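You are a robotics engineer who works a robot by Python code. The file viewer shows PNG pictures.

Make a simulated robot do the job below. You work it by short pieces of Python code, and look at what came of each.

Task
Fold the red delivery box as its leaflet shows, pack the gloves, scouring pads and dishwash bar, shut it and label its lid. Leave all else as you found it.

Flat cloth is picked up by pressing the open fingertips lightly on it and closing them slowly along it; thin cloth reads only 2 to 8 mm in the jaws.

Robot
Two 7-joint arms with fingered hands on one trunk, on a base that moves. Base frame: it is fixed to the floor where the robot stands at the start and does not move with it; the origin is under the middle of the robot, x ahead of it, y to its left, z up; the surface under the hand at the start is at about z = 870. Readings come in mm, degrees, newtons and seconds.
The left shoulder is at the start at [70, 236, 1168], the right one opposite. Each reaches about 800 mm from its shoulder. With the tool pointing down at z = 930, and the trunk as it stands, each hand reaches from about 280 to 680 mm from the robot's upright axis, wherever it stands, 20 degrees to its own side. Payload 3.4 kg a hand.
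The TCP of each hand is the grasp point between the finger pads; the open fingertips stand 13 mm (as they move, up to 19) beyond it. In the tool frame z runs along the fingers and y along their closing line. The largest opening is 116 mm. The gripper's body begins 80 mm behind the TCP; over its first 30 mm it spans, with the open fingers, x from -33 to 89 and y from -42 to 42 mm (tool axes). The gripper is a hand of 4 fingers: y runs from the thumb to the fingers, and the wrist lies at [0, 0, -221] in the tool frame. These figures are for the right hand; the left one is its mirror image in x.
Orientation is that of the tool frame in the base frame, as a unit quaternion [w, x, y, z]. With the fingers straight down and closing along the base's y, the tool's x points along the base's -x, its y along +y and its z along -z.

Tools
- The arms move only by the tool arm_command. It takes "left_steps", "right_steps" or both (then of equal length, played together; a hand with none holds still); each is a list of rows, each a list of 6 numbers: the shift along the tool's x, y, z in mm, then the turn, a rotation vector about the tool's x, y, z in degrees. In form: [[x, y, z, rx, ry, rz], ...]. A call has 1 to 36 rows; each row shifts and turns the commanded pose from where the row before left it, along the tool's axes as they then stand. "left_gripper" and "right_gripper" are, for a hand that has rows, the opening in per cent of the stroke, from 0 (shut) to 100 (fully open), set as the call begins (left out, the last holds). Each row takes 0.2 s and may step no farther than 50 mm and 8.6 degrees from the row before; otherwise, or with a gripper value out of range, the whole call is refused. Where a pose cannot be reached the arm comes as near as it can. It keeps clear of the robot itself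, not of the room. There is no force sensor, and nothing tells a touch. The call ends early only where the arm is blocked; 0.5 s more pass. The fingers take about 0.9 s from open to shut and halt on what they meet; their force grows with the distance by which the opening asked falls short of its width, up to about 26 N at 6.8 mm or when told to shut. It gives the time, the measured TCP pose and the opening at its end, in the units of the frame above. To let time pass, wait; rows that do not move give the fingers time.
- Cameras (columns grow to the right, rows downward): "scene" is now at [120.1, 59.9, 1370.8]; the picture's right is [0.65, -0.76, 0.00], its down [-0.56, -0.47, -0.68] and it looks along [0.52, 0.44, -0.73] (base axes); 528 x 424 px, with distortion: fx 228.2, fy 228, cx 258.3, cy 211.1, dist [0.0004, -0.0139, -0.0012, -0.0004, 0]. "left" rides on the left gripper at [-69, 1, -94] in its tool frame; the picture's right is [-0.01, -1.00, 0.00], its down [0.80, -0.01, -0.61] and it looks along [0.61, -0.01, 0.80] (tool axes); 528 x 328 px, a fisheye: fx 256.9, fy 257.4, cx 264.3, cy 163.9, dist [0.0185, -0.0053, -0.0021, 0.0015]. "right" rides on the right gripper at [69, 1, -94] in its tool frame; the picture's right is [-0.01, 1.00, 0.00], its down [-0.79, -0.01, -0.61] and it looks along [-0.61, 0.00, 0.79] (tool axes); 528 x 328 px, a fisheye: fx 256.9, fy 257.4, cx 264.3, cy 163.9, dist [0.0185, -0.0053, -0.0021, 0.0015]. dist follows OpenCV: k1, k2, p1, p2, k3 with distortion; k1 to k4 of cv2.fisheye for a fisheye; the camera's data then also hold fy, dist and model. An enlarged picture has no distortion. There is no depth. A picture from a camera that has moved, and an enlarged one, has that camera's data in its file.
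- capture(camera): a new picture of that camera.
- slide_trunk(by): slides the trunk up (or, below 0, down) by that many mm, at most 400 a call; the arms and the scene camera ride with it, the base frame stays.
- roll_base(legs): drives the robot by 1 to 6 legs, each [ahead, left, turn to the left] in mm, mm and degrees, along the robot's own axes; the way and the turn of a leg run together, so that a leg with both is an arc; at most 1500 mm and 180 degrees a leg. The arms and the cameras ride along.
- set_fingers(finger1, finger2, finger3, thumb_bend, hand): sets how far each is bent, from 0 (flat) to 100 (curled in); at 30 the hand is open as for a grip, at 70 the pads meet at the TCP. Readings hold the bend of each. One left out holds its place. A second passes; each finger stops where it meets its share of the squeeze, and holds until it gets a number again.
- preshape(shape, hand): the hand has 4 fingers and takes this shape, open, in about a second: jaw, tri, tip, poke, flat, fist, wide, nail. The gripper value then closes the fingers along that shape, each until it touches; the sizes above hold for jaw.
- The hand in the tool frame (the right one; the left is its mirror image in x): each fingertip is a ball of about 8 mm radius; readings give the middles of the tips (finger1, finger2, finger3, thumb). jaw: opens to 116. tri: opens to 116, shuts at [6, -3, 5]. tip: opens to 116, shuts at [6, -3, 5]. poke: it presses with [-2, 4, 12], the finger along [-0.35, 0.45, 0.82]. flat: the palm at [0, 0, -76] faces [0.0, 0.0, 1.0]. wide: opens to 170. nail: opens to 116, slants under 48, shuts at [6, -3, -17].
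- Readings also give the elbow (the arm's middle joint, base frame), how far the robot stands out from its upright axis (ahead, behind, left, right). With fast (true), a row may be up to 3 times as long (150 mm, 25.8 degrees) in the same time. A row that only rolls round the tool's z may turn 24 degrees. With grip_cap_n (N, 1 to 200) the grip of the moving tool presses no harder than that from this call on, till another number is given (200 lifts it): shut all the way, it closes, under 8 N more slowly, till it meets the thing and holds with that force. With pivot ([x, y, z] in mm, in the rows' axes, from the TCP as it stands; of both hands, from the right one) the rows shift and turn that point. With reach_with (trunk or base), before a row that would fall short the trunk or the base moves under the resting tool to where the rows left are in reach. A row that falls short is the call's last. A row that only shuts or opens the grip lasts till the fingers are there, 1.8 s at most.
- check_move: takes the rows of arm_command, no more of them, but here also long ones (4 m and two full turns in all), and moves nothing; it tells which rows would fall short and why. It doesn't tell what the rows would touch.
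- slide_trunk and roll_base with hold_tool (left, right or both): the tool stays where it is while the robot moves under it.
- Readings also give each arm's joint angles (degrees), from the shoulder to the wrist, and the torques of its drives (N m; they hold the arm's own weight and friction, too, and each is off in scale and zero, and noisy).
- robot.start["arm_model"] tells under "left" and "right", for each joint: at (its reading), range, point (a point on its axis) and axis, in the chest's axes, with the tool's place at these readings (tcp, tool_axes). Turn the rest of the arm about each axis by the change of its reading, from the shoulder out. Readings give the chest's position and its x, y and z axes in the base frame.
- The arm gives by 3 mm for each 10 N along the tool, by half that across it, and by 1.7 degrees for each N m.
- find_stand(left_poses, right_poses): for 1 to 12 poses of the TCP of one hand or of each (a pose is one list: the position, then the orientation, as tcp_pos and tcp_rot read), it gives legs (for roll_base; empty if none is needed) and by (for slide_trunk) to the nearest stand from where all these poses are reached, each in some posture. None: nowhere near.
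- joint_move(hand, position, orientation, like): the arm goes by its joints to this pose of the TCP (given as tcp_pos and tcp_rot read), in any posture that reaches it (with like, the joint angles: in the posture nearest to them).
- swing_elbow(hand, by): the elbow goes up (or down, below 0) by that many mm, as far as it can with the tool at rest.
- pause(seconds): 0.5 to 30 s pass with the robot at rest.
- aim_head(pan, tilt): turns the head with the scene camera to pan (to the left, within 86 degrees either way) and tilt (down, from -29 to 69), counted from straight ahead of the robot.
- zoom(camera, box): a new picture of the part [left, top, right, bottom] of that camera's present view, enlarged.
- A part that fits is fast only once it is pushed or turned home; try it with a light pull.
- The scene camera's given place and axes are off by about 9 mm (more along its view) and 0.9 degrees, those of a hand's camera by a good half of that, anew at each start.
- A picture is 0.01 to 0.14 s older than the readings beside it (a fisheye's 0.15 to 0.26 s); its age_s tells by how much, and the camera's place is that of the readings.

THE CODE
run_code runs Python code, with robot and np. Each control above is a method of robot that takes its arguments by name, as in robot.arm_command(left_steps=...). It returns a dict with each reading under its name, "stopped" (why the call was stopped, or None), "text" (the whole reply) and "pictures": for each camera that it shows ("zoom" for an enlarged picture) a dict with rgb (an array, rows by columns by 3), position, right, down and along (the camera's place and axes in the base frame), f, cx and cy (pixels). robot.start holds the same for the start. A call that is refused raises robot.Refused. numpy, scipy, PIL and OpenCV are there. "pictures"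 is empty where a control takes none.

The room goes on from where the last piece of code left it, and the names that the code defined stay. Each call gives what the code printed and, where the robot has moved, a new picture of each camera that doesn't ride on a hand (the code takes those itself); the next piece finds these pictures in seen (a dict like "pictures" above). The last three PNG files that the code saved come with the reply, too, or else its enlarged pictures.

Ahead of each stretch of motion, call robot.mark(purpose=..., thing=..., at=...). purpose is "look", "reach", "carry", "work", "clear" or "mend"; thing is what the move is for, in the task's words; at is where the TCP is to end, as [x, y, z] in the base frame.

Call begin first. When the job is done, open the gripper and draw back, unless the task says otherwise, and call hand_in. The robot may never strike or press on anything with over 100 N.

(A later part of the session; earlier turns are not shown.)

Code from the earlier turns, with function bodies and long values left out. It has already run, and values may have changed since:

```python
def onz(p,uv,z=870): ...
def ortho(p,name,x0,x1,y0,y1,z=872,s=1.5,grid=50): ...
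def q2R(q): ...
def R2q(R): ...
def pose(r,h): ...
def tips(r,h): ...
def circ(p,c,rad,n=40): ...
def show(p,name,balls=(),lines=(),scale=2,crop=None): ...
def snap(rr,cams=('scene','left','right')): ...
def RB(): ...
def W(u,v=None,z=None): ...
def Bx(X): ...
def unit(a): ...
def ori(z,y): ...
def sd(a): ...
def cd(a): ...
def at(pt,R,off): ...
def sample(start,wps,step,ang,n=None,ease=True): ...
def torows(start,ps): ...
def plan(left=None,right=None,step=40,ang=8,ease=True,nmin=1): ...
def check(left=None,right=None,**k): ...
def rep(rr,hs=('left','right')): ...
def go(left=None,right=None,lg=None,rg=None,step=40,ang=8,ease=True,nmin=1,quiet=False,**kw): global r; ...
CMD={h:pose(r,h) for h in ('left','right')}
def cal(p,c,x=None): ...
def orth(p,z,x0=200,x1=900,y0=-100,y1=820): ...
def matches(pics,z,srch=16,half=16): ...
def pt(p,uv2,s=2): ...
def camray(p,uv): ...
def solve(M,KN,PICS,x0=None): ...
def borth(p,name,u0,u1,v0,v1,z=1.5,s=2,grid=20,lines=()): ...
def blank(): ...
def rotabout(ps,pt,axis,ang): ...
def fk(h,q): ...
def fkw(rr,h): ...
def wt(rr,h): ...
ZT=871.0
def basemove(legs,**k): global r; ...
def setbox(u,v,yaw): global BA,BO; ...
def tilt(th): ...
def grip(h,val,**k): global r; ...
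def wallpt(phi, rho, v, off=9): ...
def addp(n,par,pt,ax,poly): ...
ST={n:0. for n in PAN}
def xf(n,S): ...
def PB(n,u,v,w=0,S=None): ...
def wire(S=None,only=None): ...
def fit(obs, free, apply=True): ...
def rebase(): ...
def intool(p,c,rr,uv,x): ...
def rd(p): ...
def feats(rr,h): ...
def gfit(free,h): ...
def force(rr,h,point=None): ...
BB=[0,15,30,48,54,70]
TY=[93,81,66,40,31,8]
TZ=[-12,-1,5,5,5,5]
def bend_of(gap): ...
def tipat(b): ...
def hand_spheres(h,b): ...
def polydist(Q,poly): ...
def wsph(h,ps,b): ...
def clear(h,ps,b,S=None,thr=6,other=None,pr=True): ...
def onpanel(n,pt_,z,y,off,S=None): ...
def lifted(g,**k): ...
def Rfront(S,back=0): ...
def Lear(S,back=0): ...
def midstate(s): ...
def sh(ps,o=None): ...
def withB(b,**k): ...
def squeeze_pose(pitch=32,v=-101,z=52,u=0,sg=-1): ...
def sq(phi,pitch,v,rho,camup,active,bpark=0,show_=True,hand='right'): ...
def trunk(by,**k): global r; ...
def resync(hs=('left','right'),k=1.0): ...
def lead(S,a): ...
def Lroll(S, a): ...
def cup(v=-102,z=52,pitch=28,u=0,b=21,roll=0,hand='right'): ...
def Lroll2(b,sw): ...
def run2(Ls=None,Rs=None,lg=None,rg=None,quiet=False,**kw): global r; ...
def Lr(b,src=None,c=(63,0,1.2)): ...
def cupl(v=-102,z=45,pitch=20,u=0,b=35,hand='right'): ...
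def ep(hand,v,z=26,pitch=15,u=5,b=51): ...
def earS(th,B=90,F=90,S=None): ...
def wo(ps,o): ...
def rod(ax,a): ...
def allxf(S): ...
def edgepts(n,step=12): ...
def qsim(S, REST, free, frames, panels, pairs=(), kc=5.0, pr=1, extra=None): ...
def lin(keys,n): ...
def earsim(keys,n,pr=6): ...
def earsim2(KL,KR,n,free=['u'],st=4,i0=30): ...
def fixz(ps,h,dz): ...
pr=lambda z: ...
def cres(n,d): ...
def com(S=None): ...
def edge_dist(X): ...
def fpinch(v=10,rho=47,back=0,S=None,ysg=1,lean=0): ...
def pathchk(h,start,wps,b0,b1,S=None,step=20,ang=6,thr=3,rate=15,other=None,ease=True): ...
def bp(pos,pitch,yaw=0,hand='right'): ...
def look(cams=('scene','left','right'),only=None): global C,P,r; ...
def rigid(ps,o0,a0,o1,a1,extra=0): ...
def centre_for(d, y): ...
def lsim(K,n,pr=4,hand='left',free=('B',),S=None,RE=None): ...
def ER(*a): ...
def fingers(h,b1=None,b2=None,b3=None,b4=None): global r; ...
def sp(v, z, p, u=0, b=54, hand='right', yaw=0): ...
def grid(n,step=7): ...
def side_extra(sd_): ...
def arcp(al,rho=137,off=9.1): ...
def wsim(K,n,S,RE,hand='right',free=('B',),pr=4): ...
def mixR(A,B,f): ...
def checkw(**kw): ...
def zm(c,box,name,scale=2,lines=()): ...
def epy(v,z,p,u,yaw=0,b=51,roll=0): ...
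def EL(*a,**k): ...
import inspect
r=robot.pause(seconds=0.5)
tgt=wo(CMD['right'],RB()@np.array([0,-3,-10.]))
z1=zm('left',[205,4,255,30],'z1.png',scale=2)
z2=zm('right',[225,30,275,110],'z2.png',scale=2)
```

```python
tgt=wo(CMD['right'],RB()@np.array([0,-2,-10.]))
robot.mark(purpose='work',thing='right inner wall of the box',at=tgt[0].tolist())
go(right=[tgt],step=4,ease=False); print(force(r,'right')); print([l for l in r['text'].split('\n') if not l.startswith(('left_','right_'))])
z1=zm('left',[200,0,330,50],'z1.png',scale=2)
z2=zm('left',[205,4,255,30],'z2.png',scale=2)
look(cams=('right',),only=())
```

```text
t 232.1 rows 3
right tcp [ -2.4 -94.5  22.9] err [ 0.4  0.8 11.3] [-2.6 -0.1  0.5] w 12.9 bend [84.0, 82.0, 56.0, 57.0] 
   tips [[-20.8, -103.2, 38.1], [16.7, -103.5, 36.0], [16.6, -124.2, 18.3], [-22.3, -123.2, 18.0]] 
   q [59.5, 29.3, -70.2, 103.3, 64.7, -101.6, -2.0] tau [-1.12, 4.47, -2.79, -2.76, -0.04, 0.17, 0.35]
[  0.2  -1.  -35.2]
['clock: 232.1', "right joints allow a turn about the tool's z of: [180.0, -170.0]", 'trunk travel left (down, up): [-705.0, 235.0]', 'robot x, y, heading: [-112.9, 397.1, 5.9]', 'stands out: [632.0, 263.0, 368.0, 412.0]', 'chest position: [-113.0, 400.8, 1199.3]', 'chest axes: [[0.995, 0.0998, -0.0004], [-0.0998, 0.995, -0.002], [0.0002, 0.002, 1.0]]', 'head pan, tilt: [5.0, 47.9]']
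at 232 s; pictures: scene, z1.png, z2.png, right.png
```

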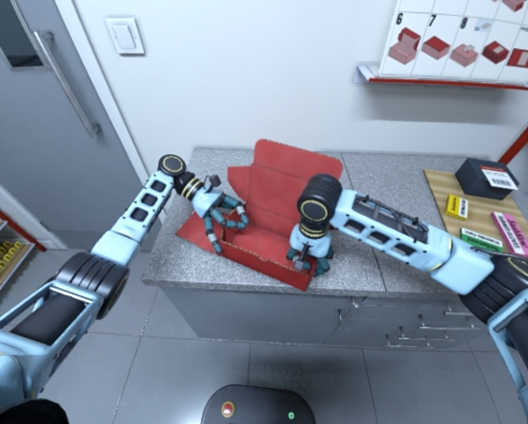

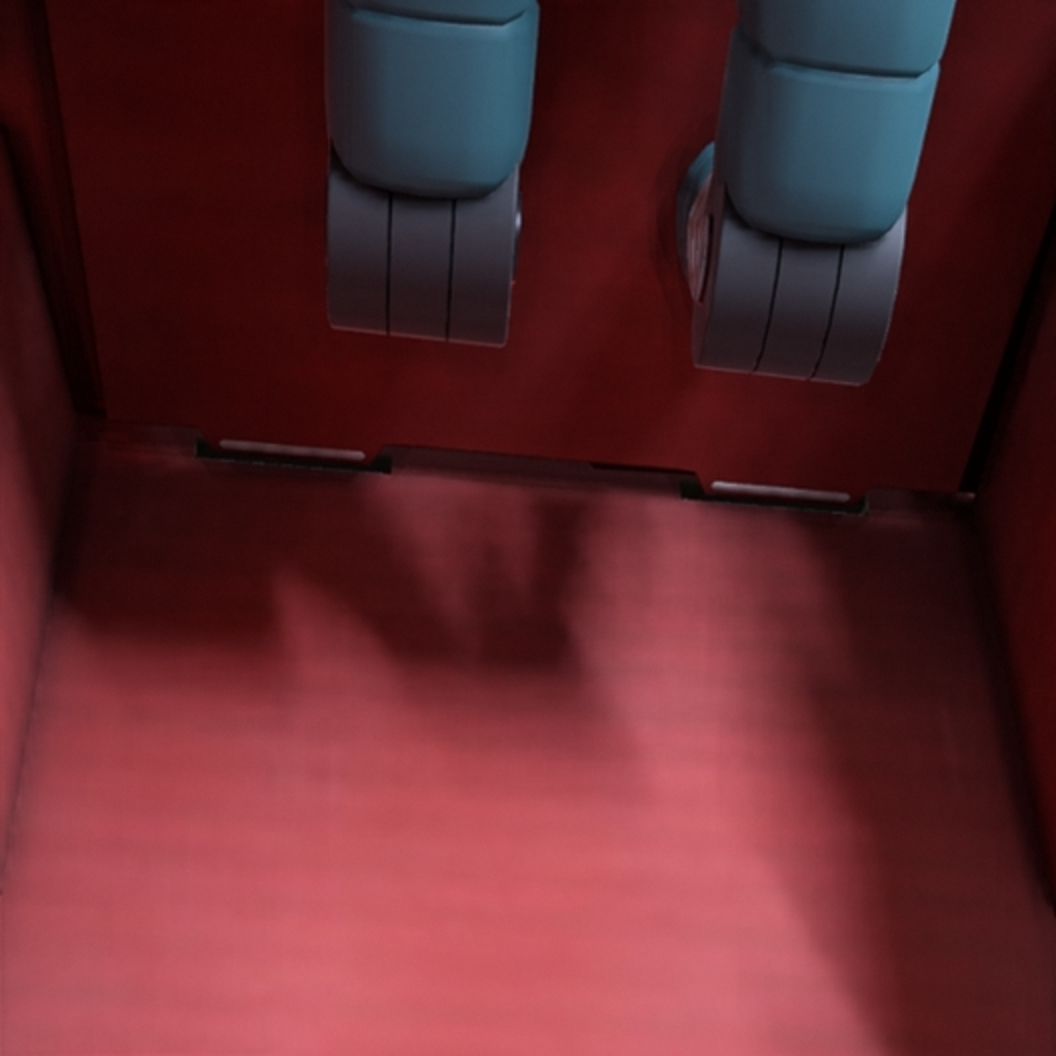

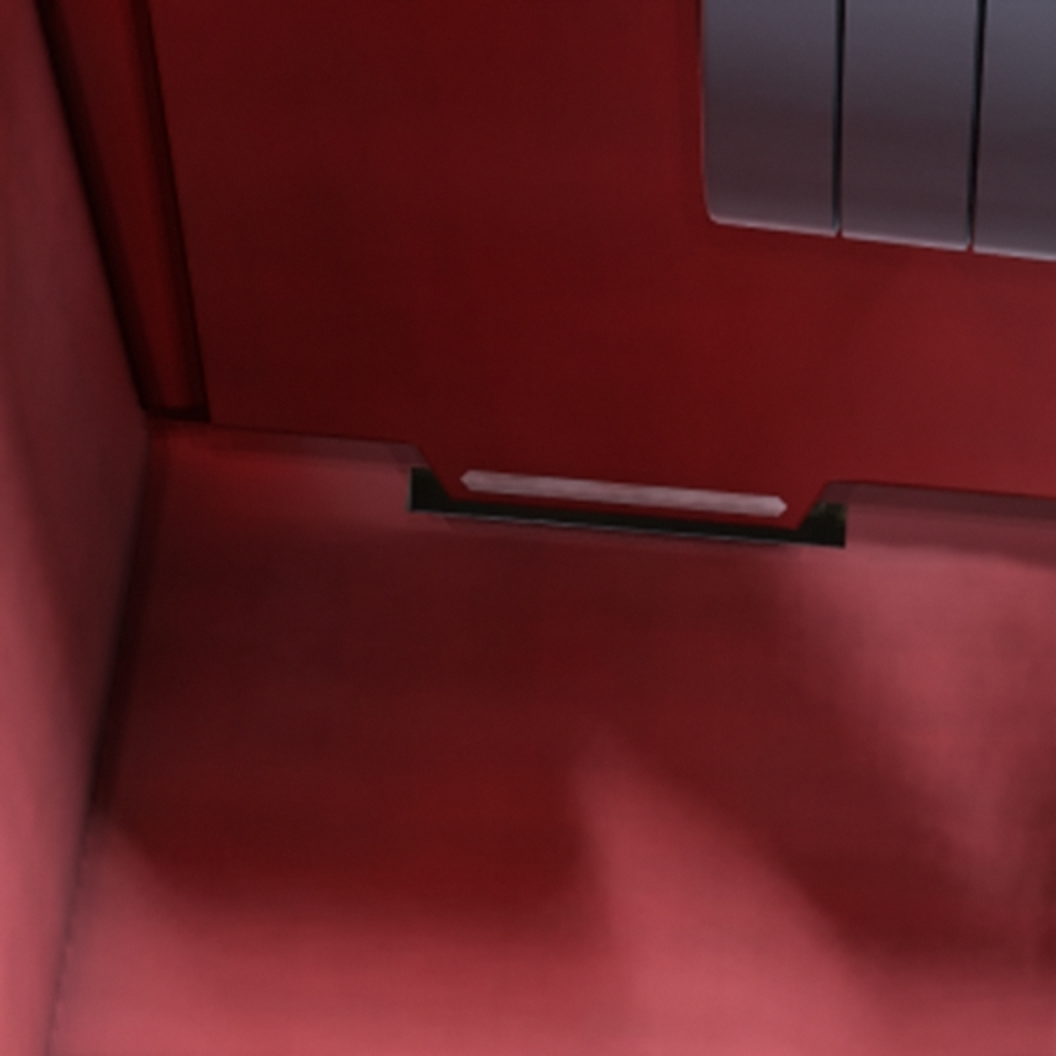

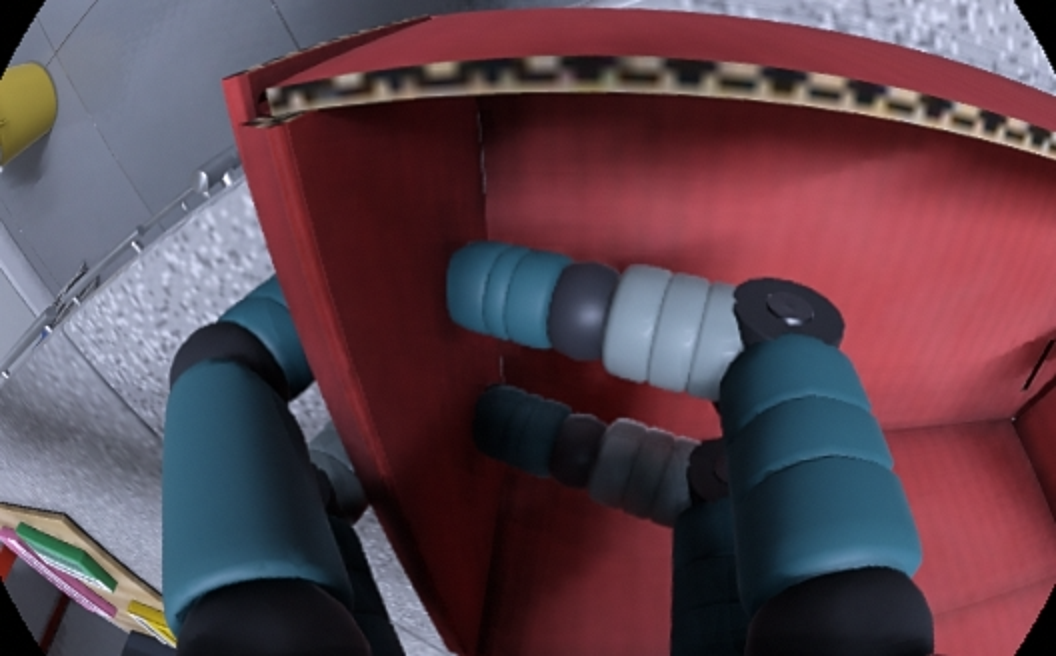

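```python
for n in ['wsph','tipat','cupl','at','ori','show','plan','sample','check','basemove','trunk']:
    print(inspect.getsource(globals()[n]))
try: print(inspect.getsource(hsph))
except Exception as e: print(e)
N,Cc,Rr=wsph('right',pose(r,'right'),r['right_bend'])
for n,c,x in zip(N,Bx(Cc),Rr): print(n,c.round(0),x)
z=zm('scene',[260,190,350,300],'z1.png',scale=2)
z=zm('scene',[160,150,280,270],'z2.png',scale=2)
```

```text
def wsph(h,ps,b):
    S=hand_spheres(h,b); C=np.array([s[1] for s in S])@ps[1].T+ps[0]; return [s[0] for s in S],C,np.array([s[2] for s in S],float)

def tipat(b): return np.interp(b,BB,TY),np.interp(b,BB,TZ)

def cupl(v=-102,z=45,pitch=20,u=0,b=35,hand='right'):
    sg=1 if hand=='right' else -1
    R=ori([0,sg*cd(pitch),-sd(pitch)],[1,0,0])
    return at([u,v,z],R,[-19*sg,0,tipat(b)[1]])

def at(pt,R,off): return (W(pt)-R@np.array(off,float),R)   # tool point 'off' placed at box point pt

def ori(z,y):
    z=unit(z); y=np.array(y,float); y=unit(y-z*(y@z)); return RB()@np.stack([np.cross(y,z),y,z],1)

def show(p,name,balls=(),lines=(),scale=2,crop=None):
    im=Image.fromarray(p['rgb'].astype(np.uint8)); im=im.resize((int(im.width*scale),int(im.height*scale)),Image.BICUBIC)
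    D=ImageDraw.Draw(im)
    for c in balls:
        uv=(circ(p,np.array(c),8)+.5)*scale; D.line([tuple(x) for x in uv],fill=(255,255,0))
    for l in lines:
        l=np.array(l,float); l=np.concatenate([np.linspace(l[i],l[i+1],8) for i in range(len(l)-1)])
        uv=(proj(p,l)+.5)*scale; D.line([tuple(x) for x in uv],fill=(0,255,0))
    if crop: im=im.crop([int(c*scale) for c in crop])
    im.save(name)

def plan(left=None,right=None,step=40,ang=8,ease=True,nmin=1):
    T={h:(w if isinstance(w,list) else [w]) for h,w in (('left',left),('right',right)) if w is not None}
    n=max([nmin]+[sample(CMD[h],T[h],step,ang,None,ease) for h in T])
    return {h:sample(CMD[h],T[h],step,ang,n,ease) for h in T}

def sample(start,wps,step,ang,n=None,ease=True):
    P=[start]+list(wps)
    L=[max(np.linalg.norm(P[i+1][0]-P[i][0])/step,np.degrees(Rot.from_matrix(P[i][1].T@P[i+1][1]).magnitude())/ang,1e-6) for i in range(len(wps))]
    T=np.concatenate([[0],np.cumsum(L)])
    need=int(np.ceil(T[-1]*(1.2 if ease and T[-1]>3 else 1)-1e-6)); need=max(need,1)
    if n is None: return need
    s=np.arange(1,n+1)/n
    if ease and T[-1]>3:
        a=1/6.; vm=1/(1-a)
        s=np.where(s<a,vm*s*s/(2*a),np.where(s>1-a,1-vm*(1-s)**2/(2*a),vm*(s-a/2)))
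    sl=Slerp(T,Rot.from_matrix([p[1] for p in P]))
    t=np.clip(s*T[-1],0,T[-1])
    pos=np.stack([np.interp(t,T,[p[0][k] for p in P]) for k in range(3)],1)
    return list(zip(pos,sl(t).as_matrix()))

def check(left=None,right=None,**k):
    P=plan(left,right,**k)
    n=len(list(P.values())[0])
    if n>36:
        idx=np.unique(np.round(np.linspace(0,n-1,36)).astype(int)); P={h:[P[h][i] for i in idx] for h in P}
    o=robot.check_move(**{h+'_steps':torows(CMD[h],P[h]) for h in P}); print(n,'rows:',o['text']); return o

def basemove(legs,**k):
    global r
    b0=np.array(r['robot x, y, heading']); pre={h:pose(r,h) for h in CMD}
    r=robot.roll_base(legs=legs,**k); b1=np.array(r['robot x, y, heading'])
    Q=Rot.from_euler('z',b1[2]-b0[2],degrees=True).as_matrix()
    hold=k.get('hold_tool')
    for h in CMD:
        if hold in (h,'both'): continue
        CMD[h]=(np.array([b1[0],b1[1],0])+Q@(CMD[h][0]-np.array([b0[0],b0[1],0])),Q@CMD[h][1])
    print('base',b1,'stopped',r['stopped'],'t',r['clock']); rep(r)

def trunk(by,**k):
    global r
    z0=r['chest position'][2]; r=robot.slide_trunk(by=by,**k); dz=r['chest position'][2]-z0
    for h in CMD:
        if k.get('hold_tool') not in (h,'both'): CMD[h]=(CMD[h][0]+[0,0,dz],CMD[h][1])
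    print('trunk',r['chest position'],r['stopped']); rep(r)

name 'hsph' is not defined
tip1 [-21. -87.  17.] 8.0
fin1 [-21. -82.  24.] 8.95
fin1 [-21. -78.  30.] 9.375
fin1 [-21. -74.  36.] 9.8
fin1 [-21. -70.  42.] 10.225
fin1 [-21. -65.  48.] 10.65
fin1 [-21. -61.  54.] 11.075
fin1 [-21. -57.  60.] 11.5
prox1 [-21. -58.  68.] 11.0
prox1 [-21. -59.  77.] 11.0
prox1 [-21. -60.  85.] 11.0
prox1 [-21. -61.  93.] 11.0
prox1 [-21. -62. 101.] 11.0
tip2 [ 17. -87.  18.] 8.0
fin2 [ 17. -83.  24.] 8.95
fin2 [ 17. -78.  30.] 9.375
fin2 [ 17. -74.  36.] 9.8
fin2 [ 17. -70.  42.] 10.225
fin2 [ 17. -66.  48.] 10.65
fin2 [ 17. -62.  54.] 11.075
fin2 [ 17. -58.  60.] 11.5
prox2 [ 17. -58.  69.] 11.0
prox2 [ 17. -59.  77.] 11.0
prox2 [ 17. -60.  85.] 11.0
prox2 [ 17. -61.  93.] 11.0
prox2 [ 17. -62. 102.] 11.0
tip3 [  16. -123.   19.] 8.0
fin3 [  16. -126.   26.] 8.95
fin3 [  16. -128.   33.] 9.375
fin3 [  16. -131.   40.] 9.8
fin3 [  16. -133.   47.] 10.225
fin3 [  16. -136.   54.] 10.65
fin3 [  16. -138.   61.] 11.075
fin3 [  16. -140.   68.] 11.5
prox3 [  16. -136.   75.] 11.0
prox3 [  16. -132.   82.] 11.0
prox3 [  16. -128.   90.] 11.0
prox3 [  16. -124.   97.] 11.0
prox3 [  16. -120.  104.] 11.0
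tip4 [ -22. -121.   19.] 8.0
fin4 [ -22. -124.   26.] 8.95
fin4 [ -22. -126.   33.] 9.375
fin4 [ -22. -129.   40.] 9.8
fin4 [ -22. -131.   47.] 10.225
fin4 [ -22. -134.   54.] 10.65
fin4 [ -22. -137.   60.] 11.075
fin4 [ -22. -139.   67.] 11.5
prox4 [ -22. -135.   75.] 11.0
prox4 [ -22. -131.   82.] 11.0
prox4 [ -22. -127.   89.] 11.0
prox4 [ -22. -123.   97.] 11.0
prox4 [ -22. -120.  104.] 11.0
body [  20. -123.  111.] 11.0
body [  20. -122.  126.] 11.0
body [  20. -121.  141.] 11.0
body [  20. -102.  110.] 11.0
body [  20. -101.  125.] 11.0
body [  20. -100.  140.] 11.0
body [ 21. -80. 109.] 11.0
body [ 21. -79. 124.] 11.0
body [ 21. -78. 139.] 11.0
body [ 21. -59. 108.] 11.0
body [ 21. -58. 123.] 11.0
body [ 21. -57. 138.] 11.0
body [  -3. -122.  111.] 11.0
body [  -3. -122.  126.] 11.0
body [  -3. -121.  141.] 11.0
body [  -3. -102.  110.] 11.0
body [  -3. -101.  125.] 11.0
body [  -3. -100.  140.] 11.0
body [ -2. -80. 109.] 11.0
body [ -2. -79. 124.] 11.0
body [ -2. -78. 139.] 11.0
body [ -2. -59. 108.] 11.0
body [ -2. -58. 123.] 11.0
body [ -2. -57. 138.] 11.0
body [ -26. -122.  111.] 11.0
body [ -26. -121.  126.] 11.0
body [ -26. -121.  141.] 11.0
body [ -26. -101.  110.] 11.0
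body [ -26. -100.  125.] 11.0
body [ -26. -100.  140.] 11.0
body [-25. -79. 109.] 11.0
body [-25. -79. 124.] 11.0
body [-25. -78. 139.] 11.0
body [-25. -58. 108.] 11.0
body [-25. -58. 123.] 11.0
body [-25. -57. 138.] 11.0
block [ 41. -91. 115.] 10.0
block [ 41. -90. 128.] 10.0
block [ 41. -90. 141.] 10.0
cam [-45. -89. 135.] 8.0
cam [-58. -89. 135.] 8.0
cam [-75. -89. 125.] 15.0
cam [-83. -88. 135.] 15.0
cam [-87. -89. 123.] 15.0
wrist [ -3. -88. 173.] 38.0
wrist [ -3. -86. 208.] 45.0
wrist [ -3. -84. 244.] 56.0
at 232 s; pictures: z1.png, z2.png
```

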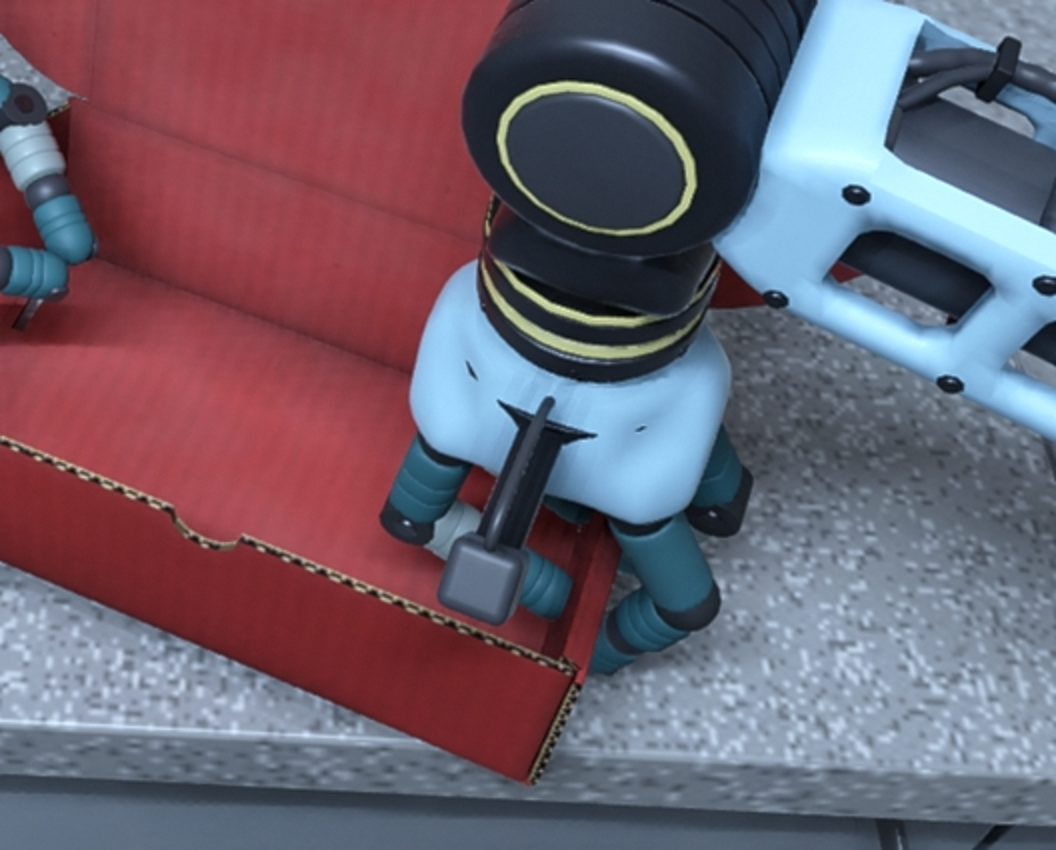

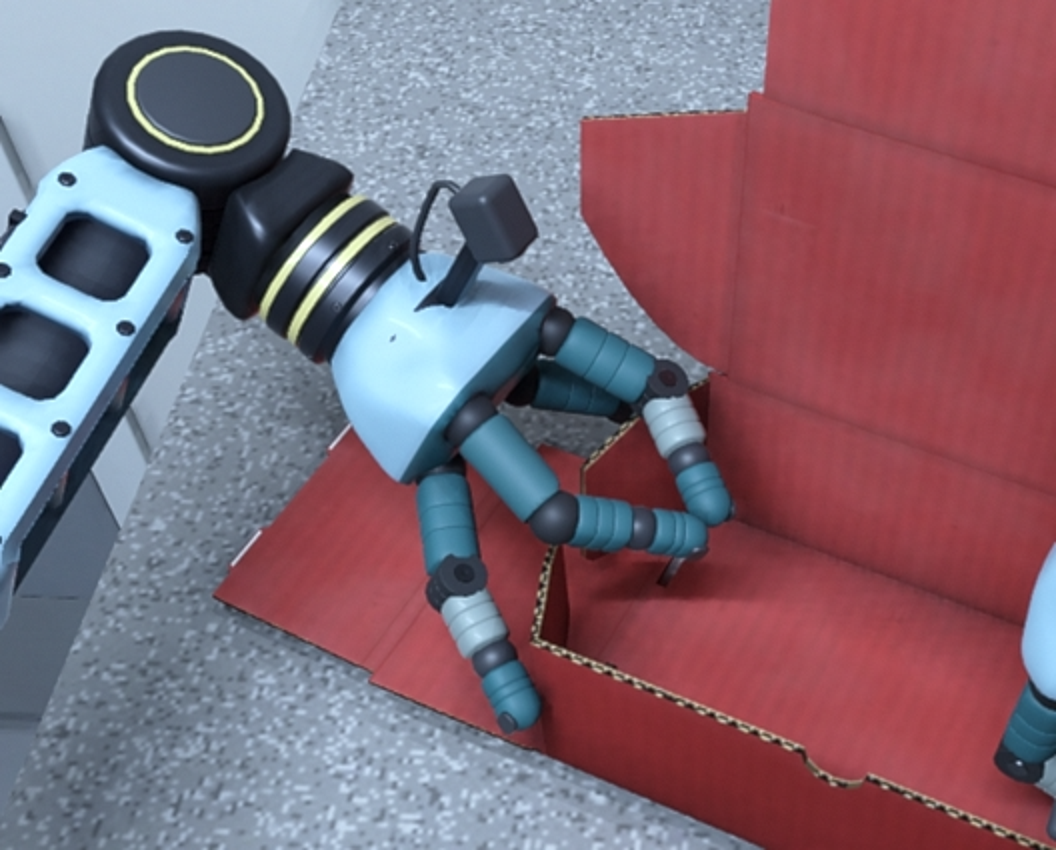

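```python
print(BB,TY,TZ)
print(r['right_fingertips'], r['right_bend'])
look(cams=('scene','left'))
```

```text
[0, 15, 30, 48, 54, 70] [93, 81, 66, 40, 31, 8] [-12, -1, 5, 5, 5, 5]
[[18.2, -9.6, -14.8], [-19.3, -9.3, -12.6], [-19.4, -29.2, 6.0], [19.5, -28.7, 6.2]] [84.0, 82.0, 56.0, 57.0]
at 232 s; pictures: scene.png, left.png
```

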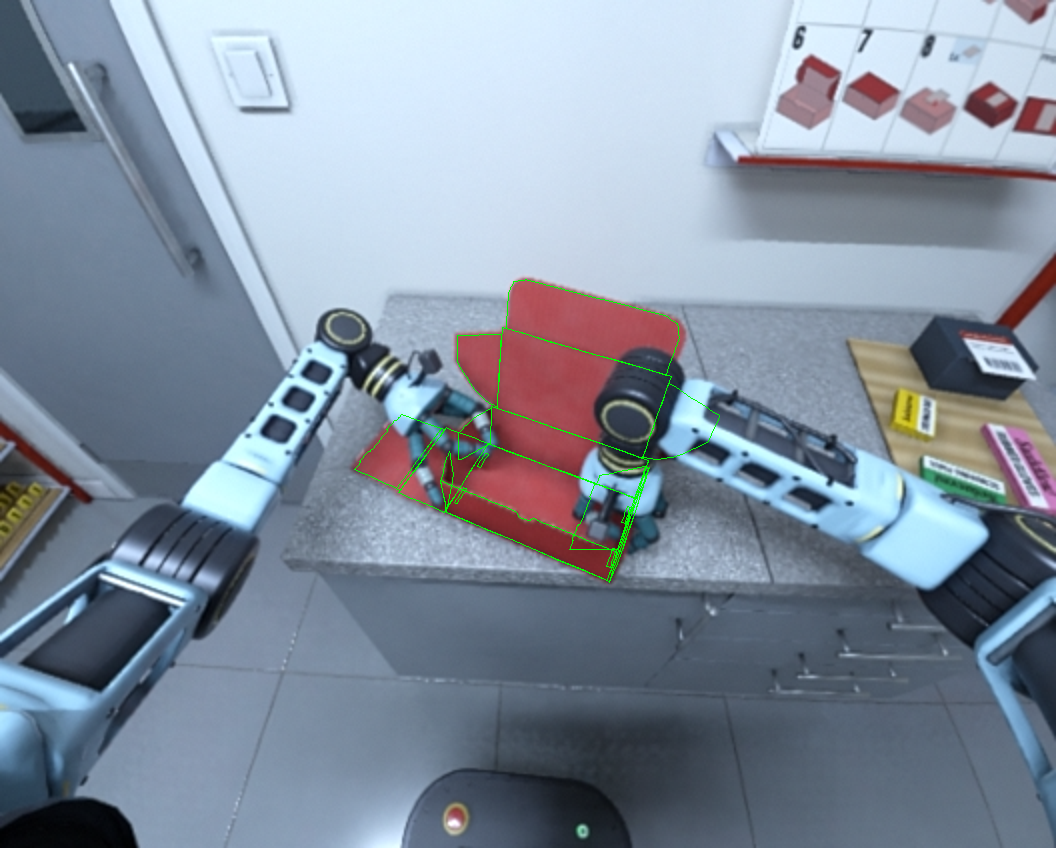

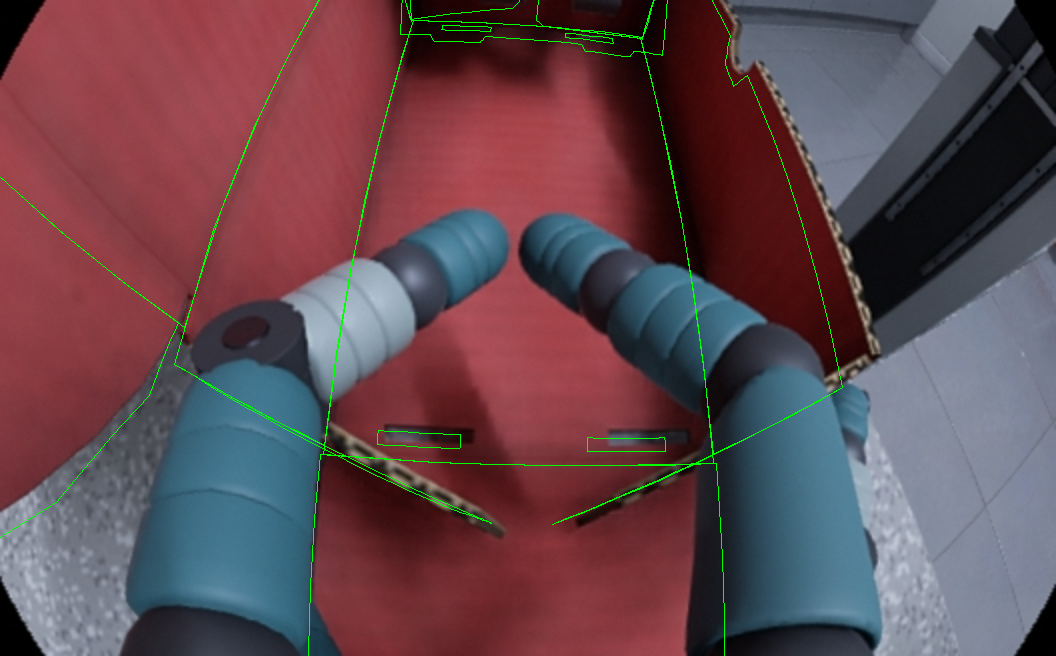

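```python
zr=zm('right',[100,10,230,100],'z1.png',scale=2)
zs=zm('scene',[200,130,350,300],'z2.png',scale=2)
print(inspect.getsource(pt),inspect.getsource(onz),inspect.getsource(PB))
```

```text
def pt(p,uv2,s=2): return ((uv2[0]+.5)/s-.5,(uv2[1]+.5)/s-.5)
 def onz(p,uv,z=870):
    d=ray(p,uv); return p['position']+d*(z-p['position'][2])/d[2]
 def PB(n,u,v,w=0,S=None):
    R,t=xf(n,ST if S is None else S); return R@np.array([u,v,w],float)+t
at 232 s; pictures: z1.png, z2.png
```

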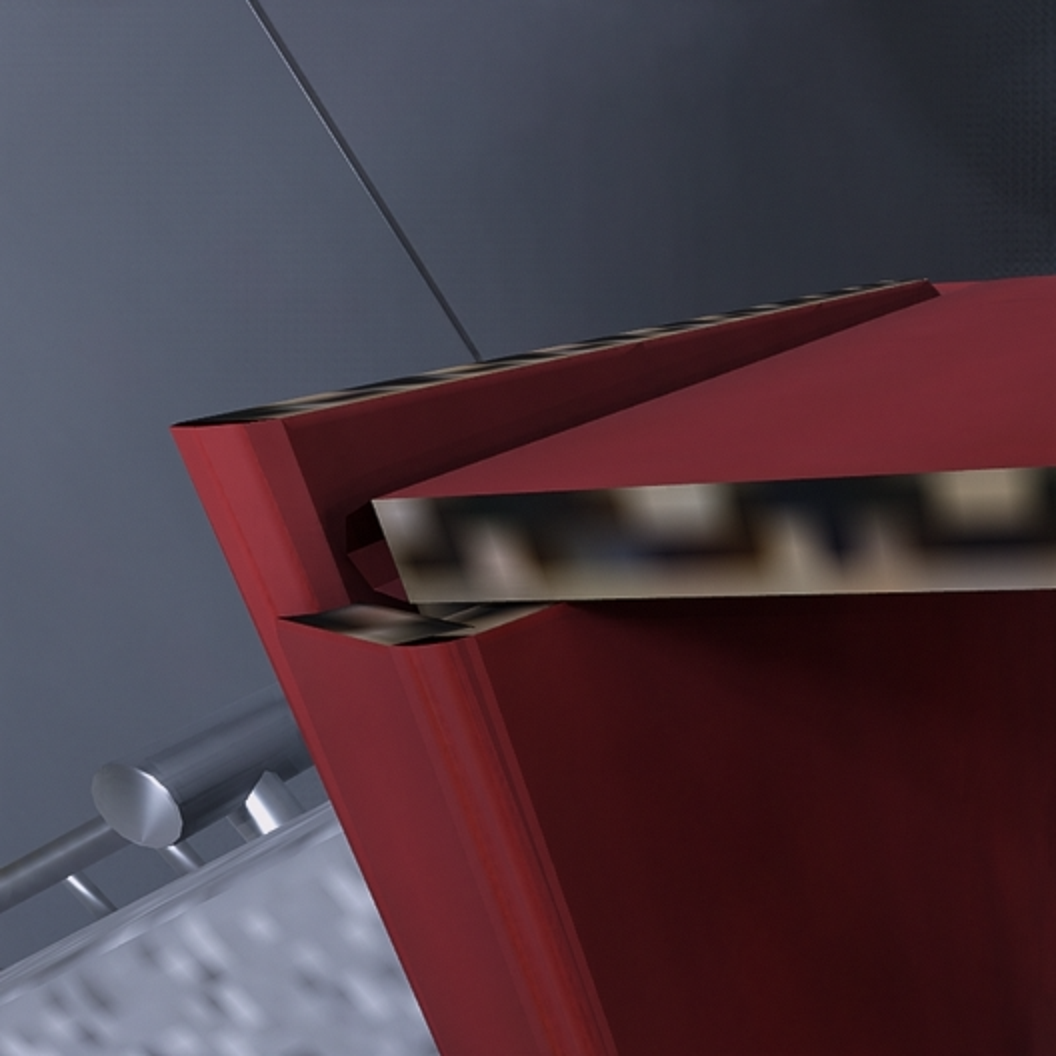

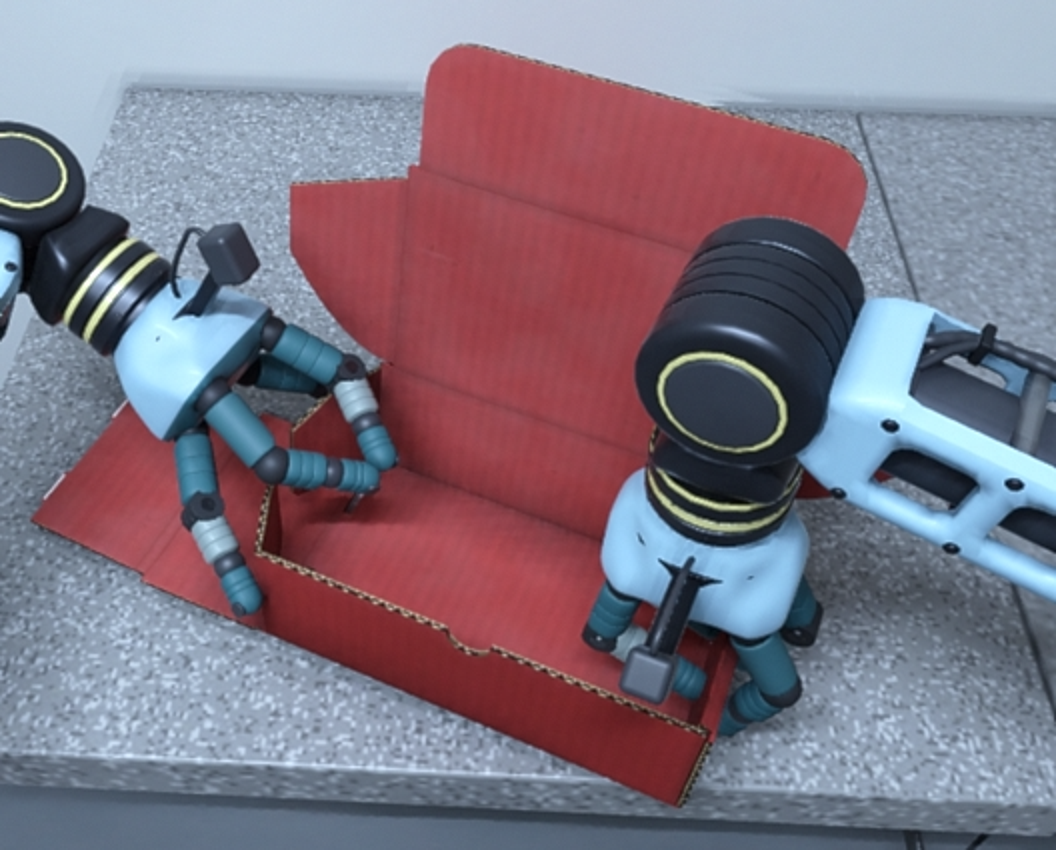

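```python
for nm,uv,z in (('spine inner crease front end',(435,643),78.5),('spine outer',(282,618),75),('outer wall top front',(200,425),74),('F top corner inner',(410,602),73.2),('F top corner outer',(372,500),73.2),('crease further',(560,1000),78.5)):
    print(nm,Bx(onz(zr,pt(None,uv),ZT+z)).round(1))
S0=dict(ST)
ST.update(sR=50,iR=130,oR=90,B=84,F=90)
obs=[(zs,(258,555),2,'F',-135,110),(zs,(706,731),2,'F',-135,-110),(zs,(680,805),2,'base',-63,-113),(zs,(409,167),2,'lid',259,102),(zs,(291,184),2,'fL',229,164),(zs,(33,519),2,'iL',-58,263),(zs,(143,580),2,'oL',-64,185.5),(zs,(268,636),2,'base',-63,113),(zs,(445,627),2,'F',-135,11),(zs,(492,648),2,'F',-135,-11),
     (zr,(391,551),2,'F',-135,-110),(zr,(932,284),2,'base',-63,-113)]
fit(obs,['u','v','yaw','roll','z','B','F','lid','oL'])
print(ST)
```

```text
spine inner crease front end [ -60.1 -112.1   78.5]
spine outer [ -60.1 -118.1   75. ]
outer wall top front [ -64.4 -118.9   74. ]
F top corner inner [ -60.1 -115.5   73.2]
F top corner outer [ -62.6 -115.6   73.2]
crease further [ -50.6 -112.    78.5]
{'u': -3.0, 'v': -2.9, 'yaw': 0.8, 'roll': 0.4, 'z': 2.5, 'B': 80.1, 'F': 92.2, 'lid': -0.5, 'oL': 3.4} res [0.9 0.4 0.7 0.4 2.6 1.1 1.  2.8 1.  0.8 0.3 1.4]
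{'base': 0.0, 'F': np.float64(92.2263636652143), 'B': np.float64(80.07220281830854), 'lid': np.float64(-0.46113791455772496), 'tuck': 0.0, 'eFL': np.float64(68.71307738947094), 'eBL': np.float64(68.34814746198128), 'oL': np.float64(3.4151520573563654), 'sL': 0.0, 'iL': 0.0, 'fL': 0.0, 'eFR': 90, 'eBR': 90, 'oR': 90, 'sR': 50, 'iR': 130, 'fR': 0.0, 'u': np.float64(-2.9846463247164863), 'v': np.float64(-2.8536081311482713), 'yaw': np.float64(0.8407672891228114), 'z': np.float64(2.5059837086989285), 'pitch': 0, 'roll': np.float64(0.3976992899502131)}
at 232 s; pictures: none, as the robot has not moved
```

```python
robot.mark(purpose='work',thing='back wall of the box',at=pose(r,'left')[0].tolist())
fingers('left',70,36,15,70); rep(r,['right']); print(force(r,'right'))
z1=zm('left',[200,0,330,50],'z1.png',scale=2)
zs=zm('scene',[200,130,350,300],'z2.png',scale=2)
look(cams=('left',),only=())
```

```text
t 233.0 None
left tcp [ 8.6 94.3 57.4] err [-5.   2.2 -0.3] [ 0.  -0.4  0.3] w 3.2 bend [69.0, 27.0, 13.0, 70.0] 
   tips [[19.0, 81.9, 72.2], [76.1, 100.8, 33.4], [-73.2, 107.0, 49.5], [0.9, 81.5, 71.1]] 
   q [45.7, 15.9, -23.7, 54.9, 89.9, -104.9, 3.4] tau [9.6, -0.38, 1.18, 5.18, 0.36, 0.01, 0.04]
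right tcp [ -2.4 -94.6  22.7] err [ 0.4  0.7 11.1] [-2.7 -0.3  0.6] w 12.9 bend [84.0, 83.0, 56.0, 57.0] 
   tips [[-21.3, -103.9, 38.9], [16.7, -103.5, 35.8], [16.7, -124.3, 18.2], [-22.2, -123.4, 17.7]] 
   q [59.5, 29.4, -70.2, 103.2, 64.6, -101.6, -2.0] tau [-1.6, 4.9, -2.36, -2.24, 0.1, 0.34, 0.33]
[ -0.3  -0.3 -34.7]
at 233 s; pictures: scene, z1.png, z2.png, left.png
```

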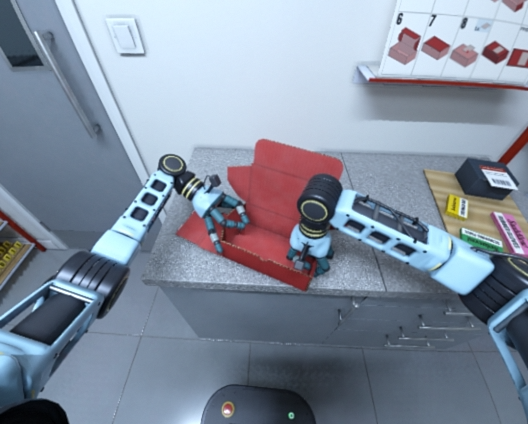

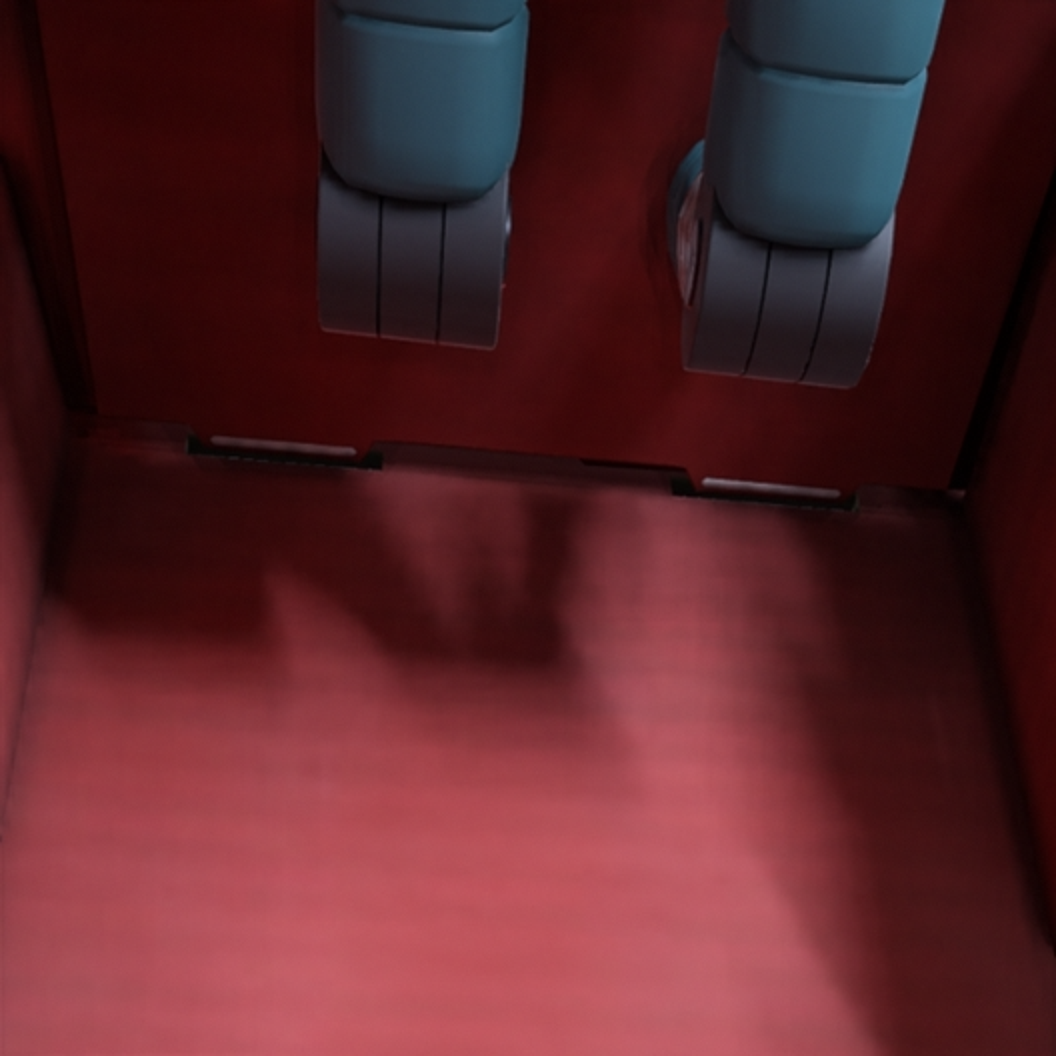

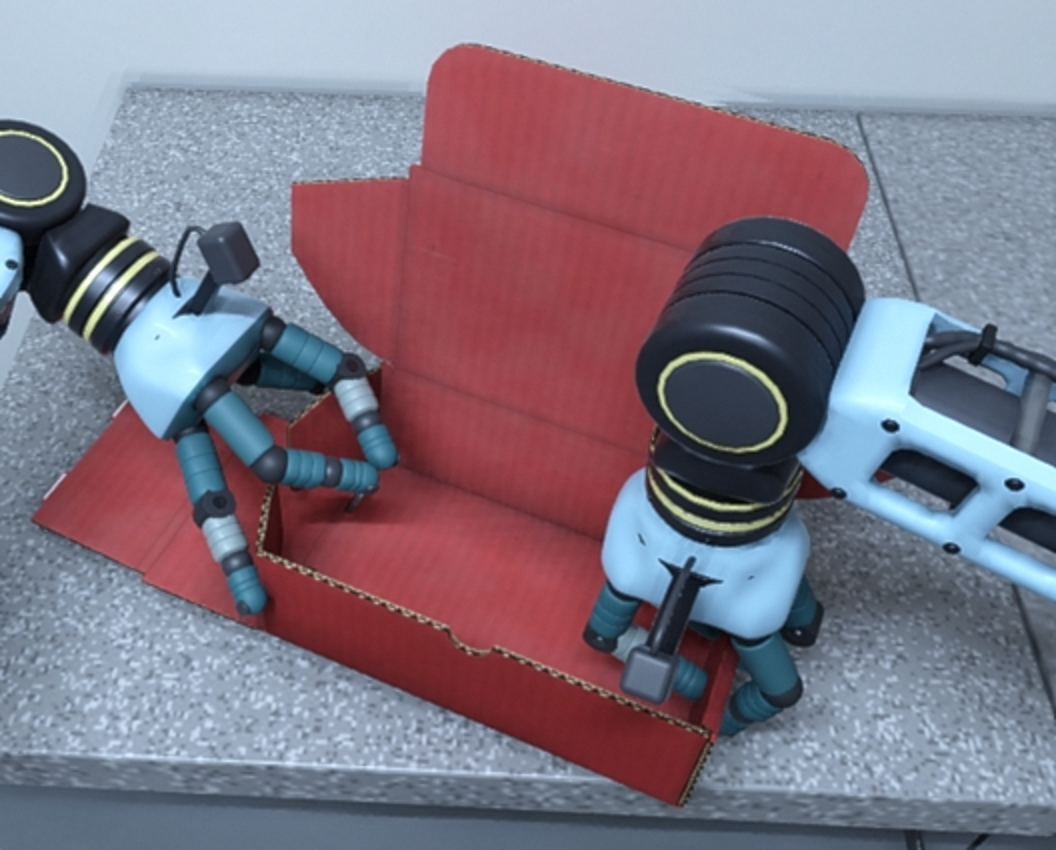

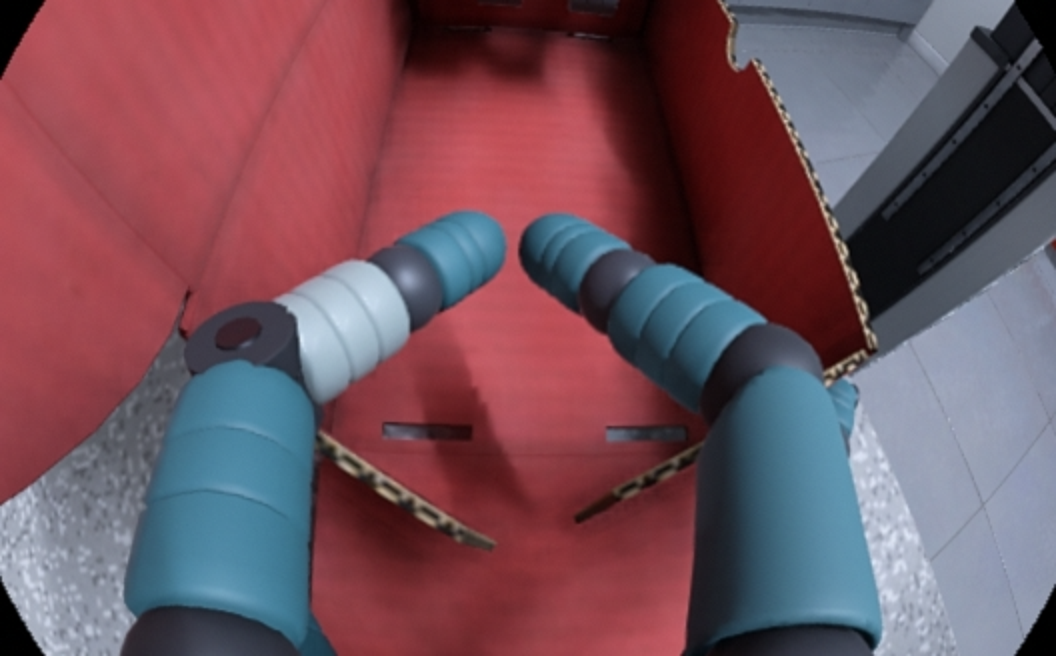

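```python
robot.mark(purpose='work',thing='right inner wall of the box',at=W(-2.4,-95,15).tolist())
fingers('right',None,None,0,0); rep(r,['left']); print(force(r,'right'), r['right_fingertips'])
z1=zm('left',[200,0,330,50],'z1.png',scale=2)
zs=zm('scene',[200,130,350,300],'z2.png',scale=2)
look(cams=('right',),only=())
```

```text
t 234.6 None
right tcp [ -2.5 -96.5  10.3] err [ 0.3 -1.2 -1.3] [-1.2 -0.   0.2] w 70.0 bend [84.0, 82.0, 15.0, 0.0] 
   tips [[-21.4, -106.2, 26.3], [16.6, -105.9, 23.1], [14.9, -176.8, 15.7], [-24.0, -192.1, 27.3]] 
   q [57.8, 30.9, -70.4, 104.5, 63.6, -99.0, -1.8] tau [9.48, 1.85, 6.38, 1.95, -0.02, 0.01, 0.15]
left tcp [10.2 93.4 56.1] err [-3.3  1.3 -1.6] [-0.  -0.2  0.5] w 1.6 bend [70.0, 30.0, 15.0, 70.0] 
   tips [[20.0, 80.4, 69.2], [75.1, 100.0, 32.6], [-70.3, 105.8, 47.4], [2.6, 80.6, 69.8]] 
   q [45.3, 16.1, -23.5, 55.8, 90.0, -104.7, 3.8] tau [10.71, 0.8, 1.95, 5.57, 0.6, 0.04, 0.04]
[-0.3 -0.3 -3.4] [[18.7, -10.3, -15.8], [-19.3, -9.3, -12.6], [-18.9, -80.0, -3.8], [19.7, -96.3, -15.1]]
at 235 s; pictures: scene, z1.png, z2.png, right.png
```

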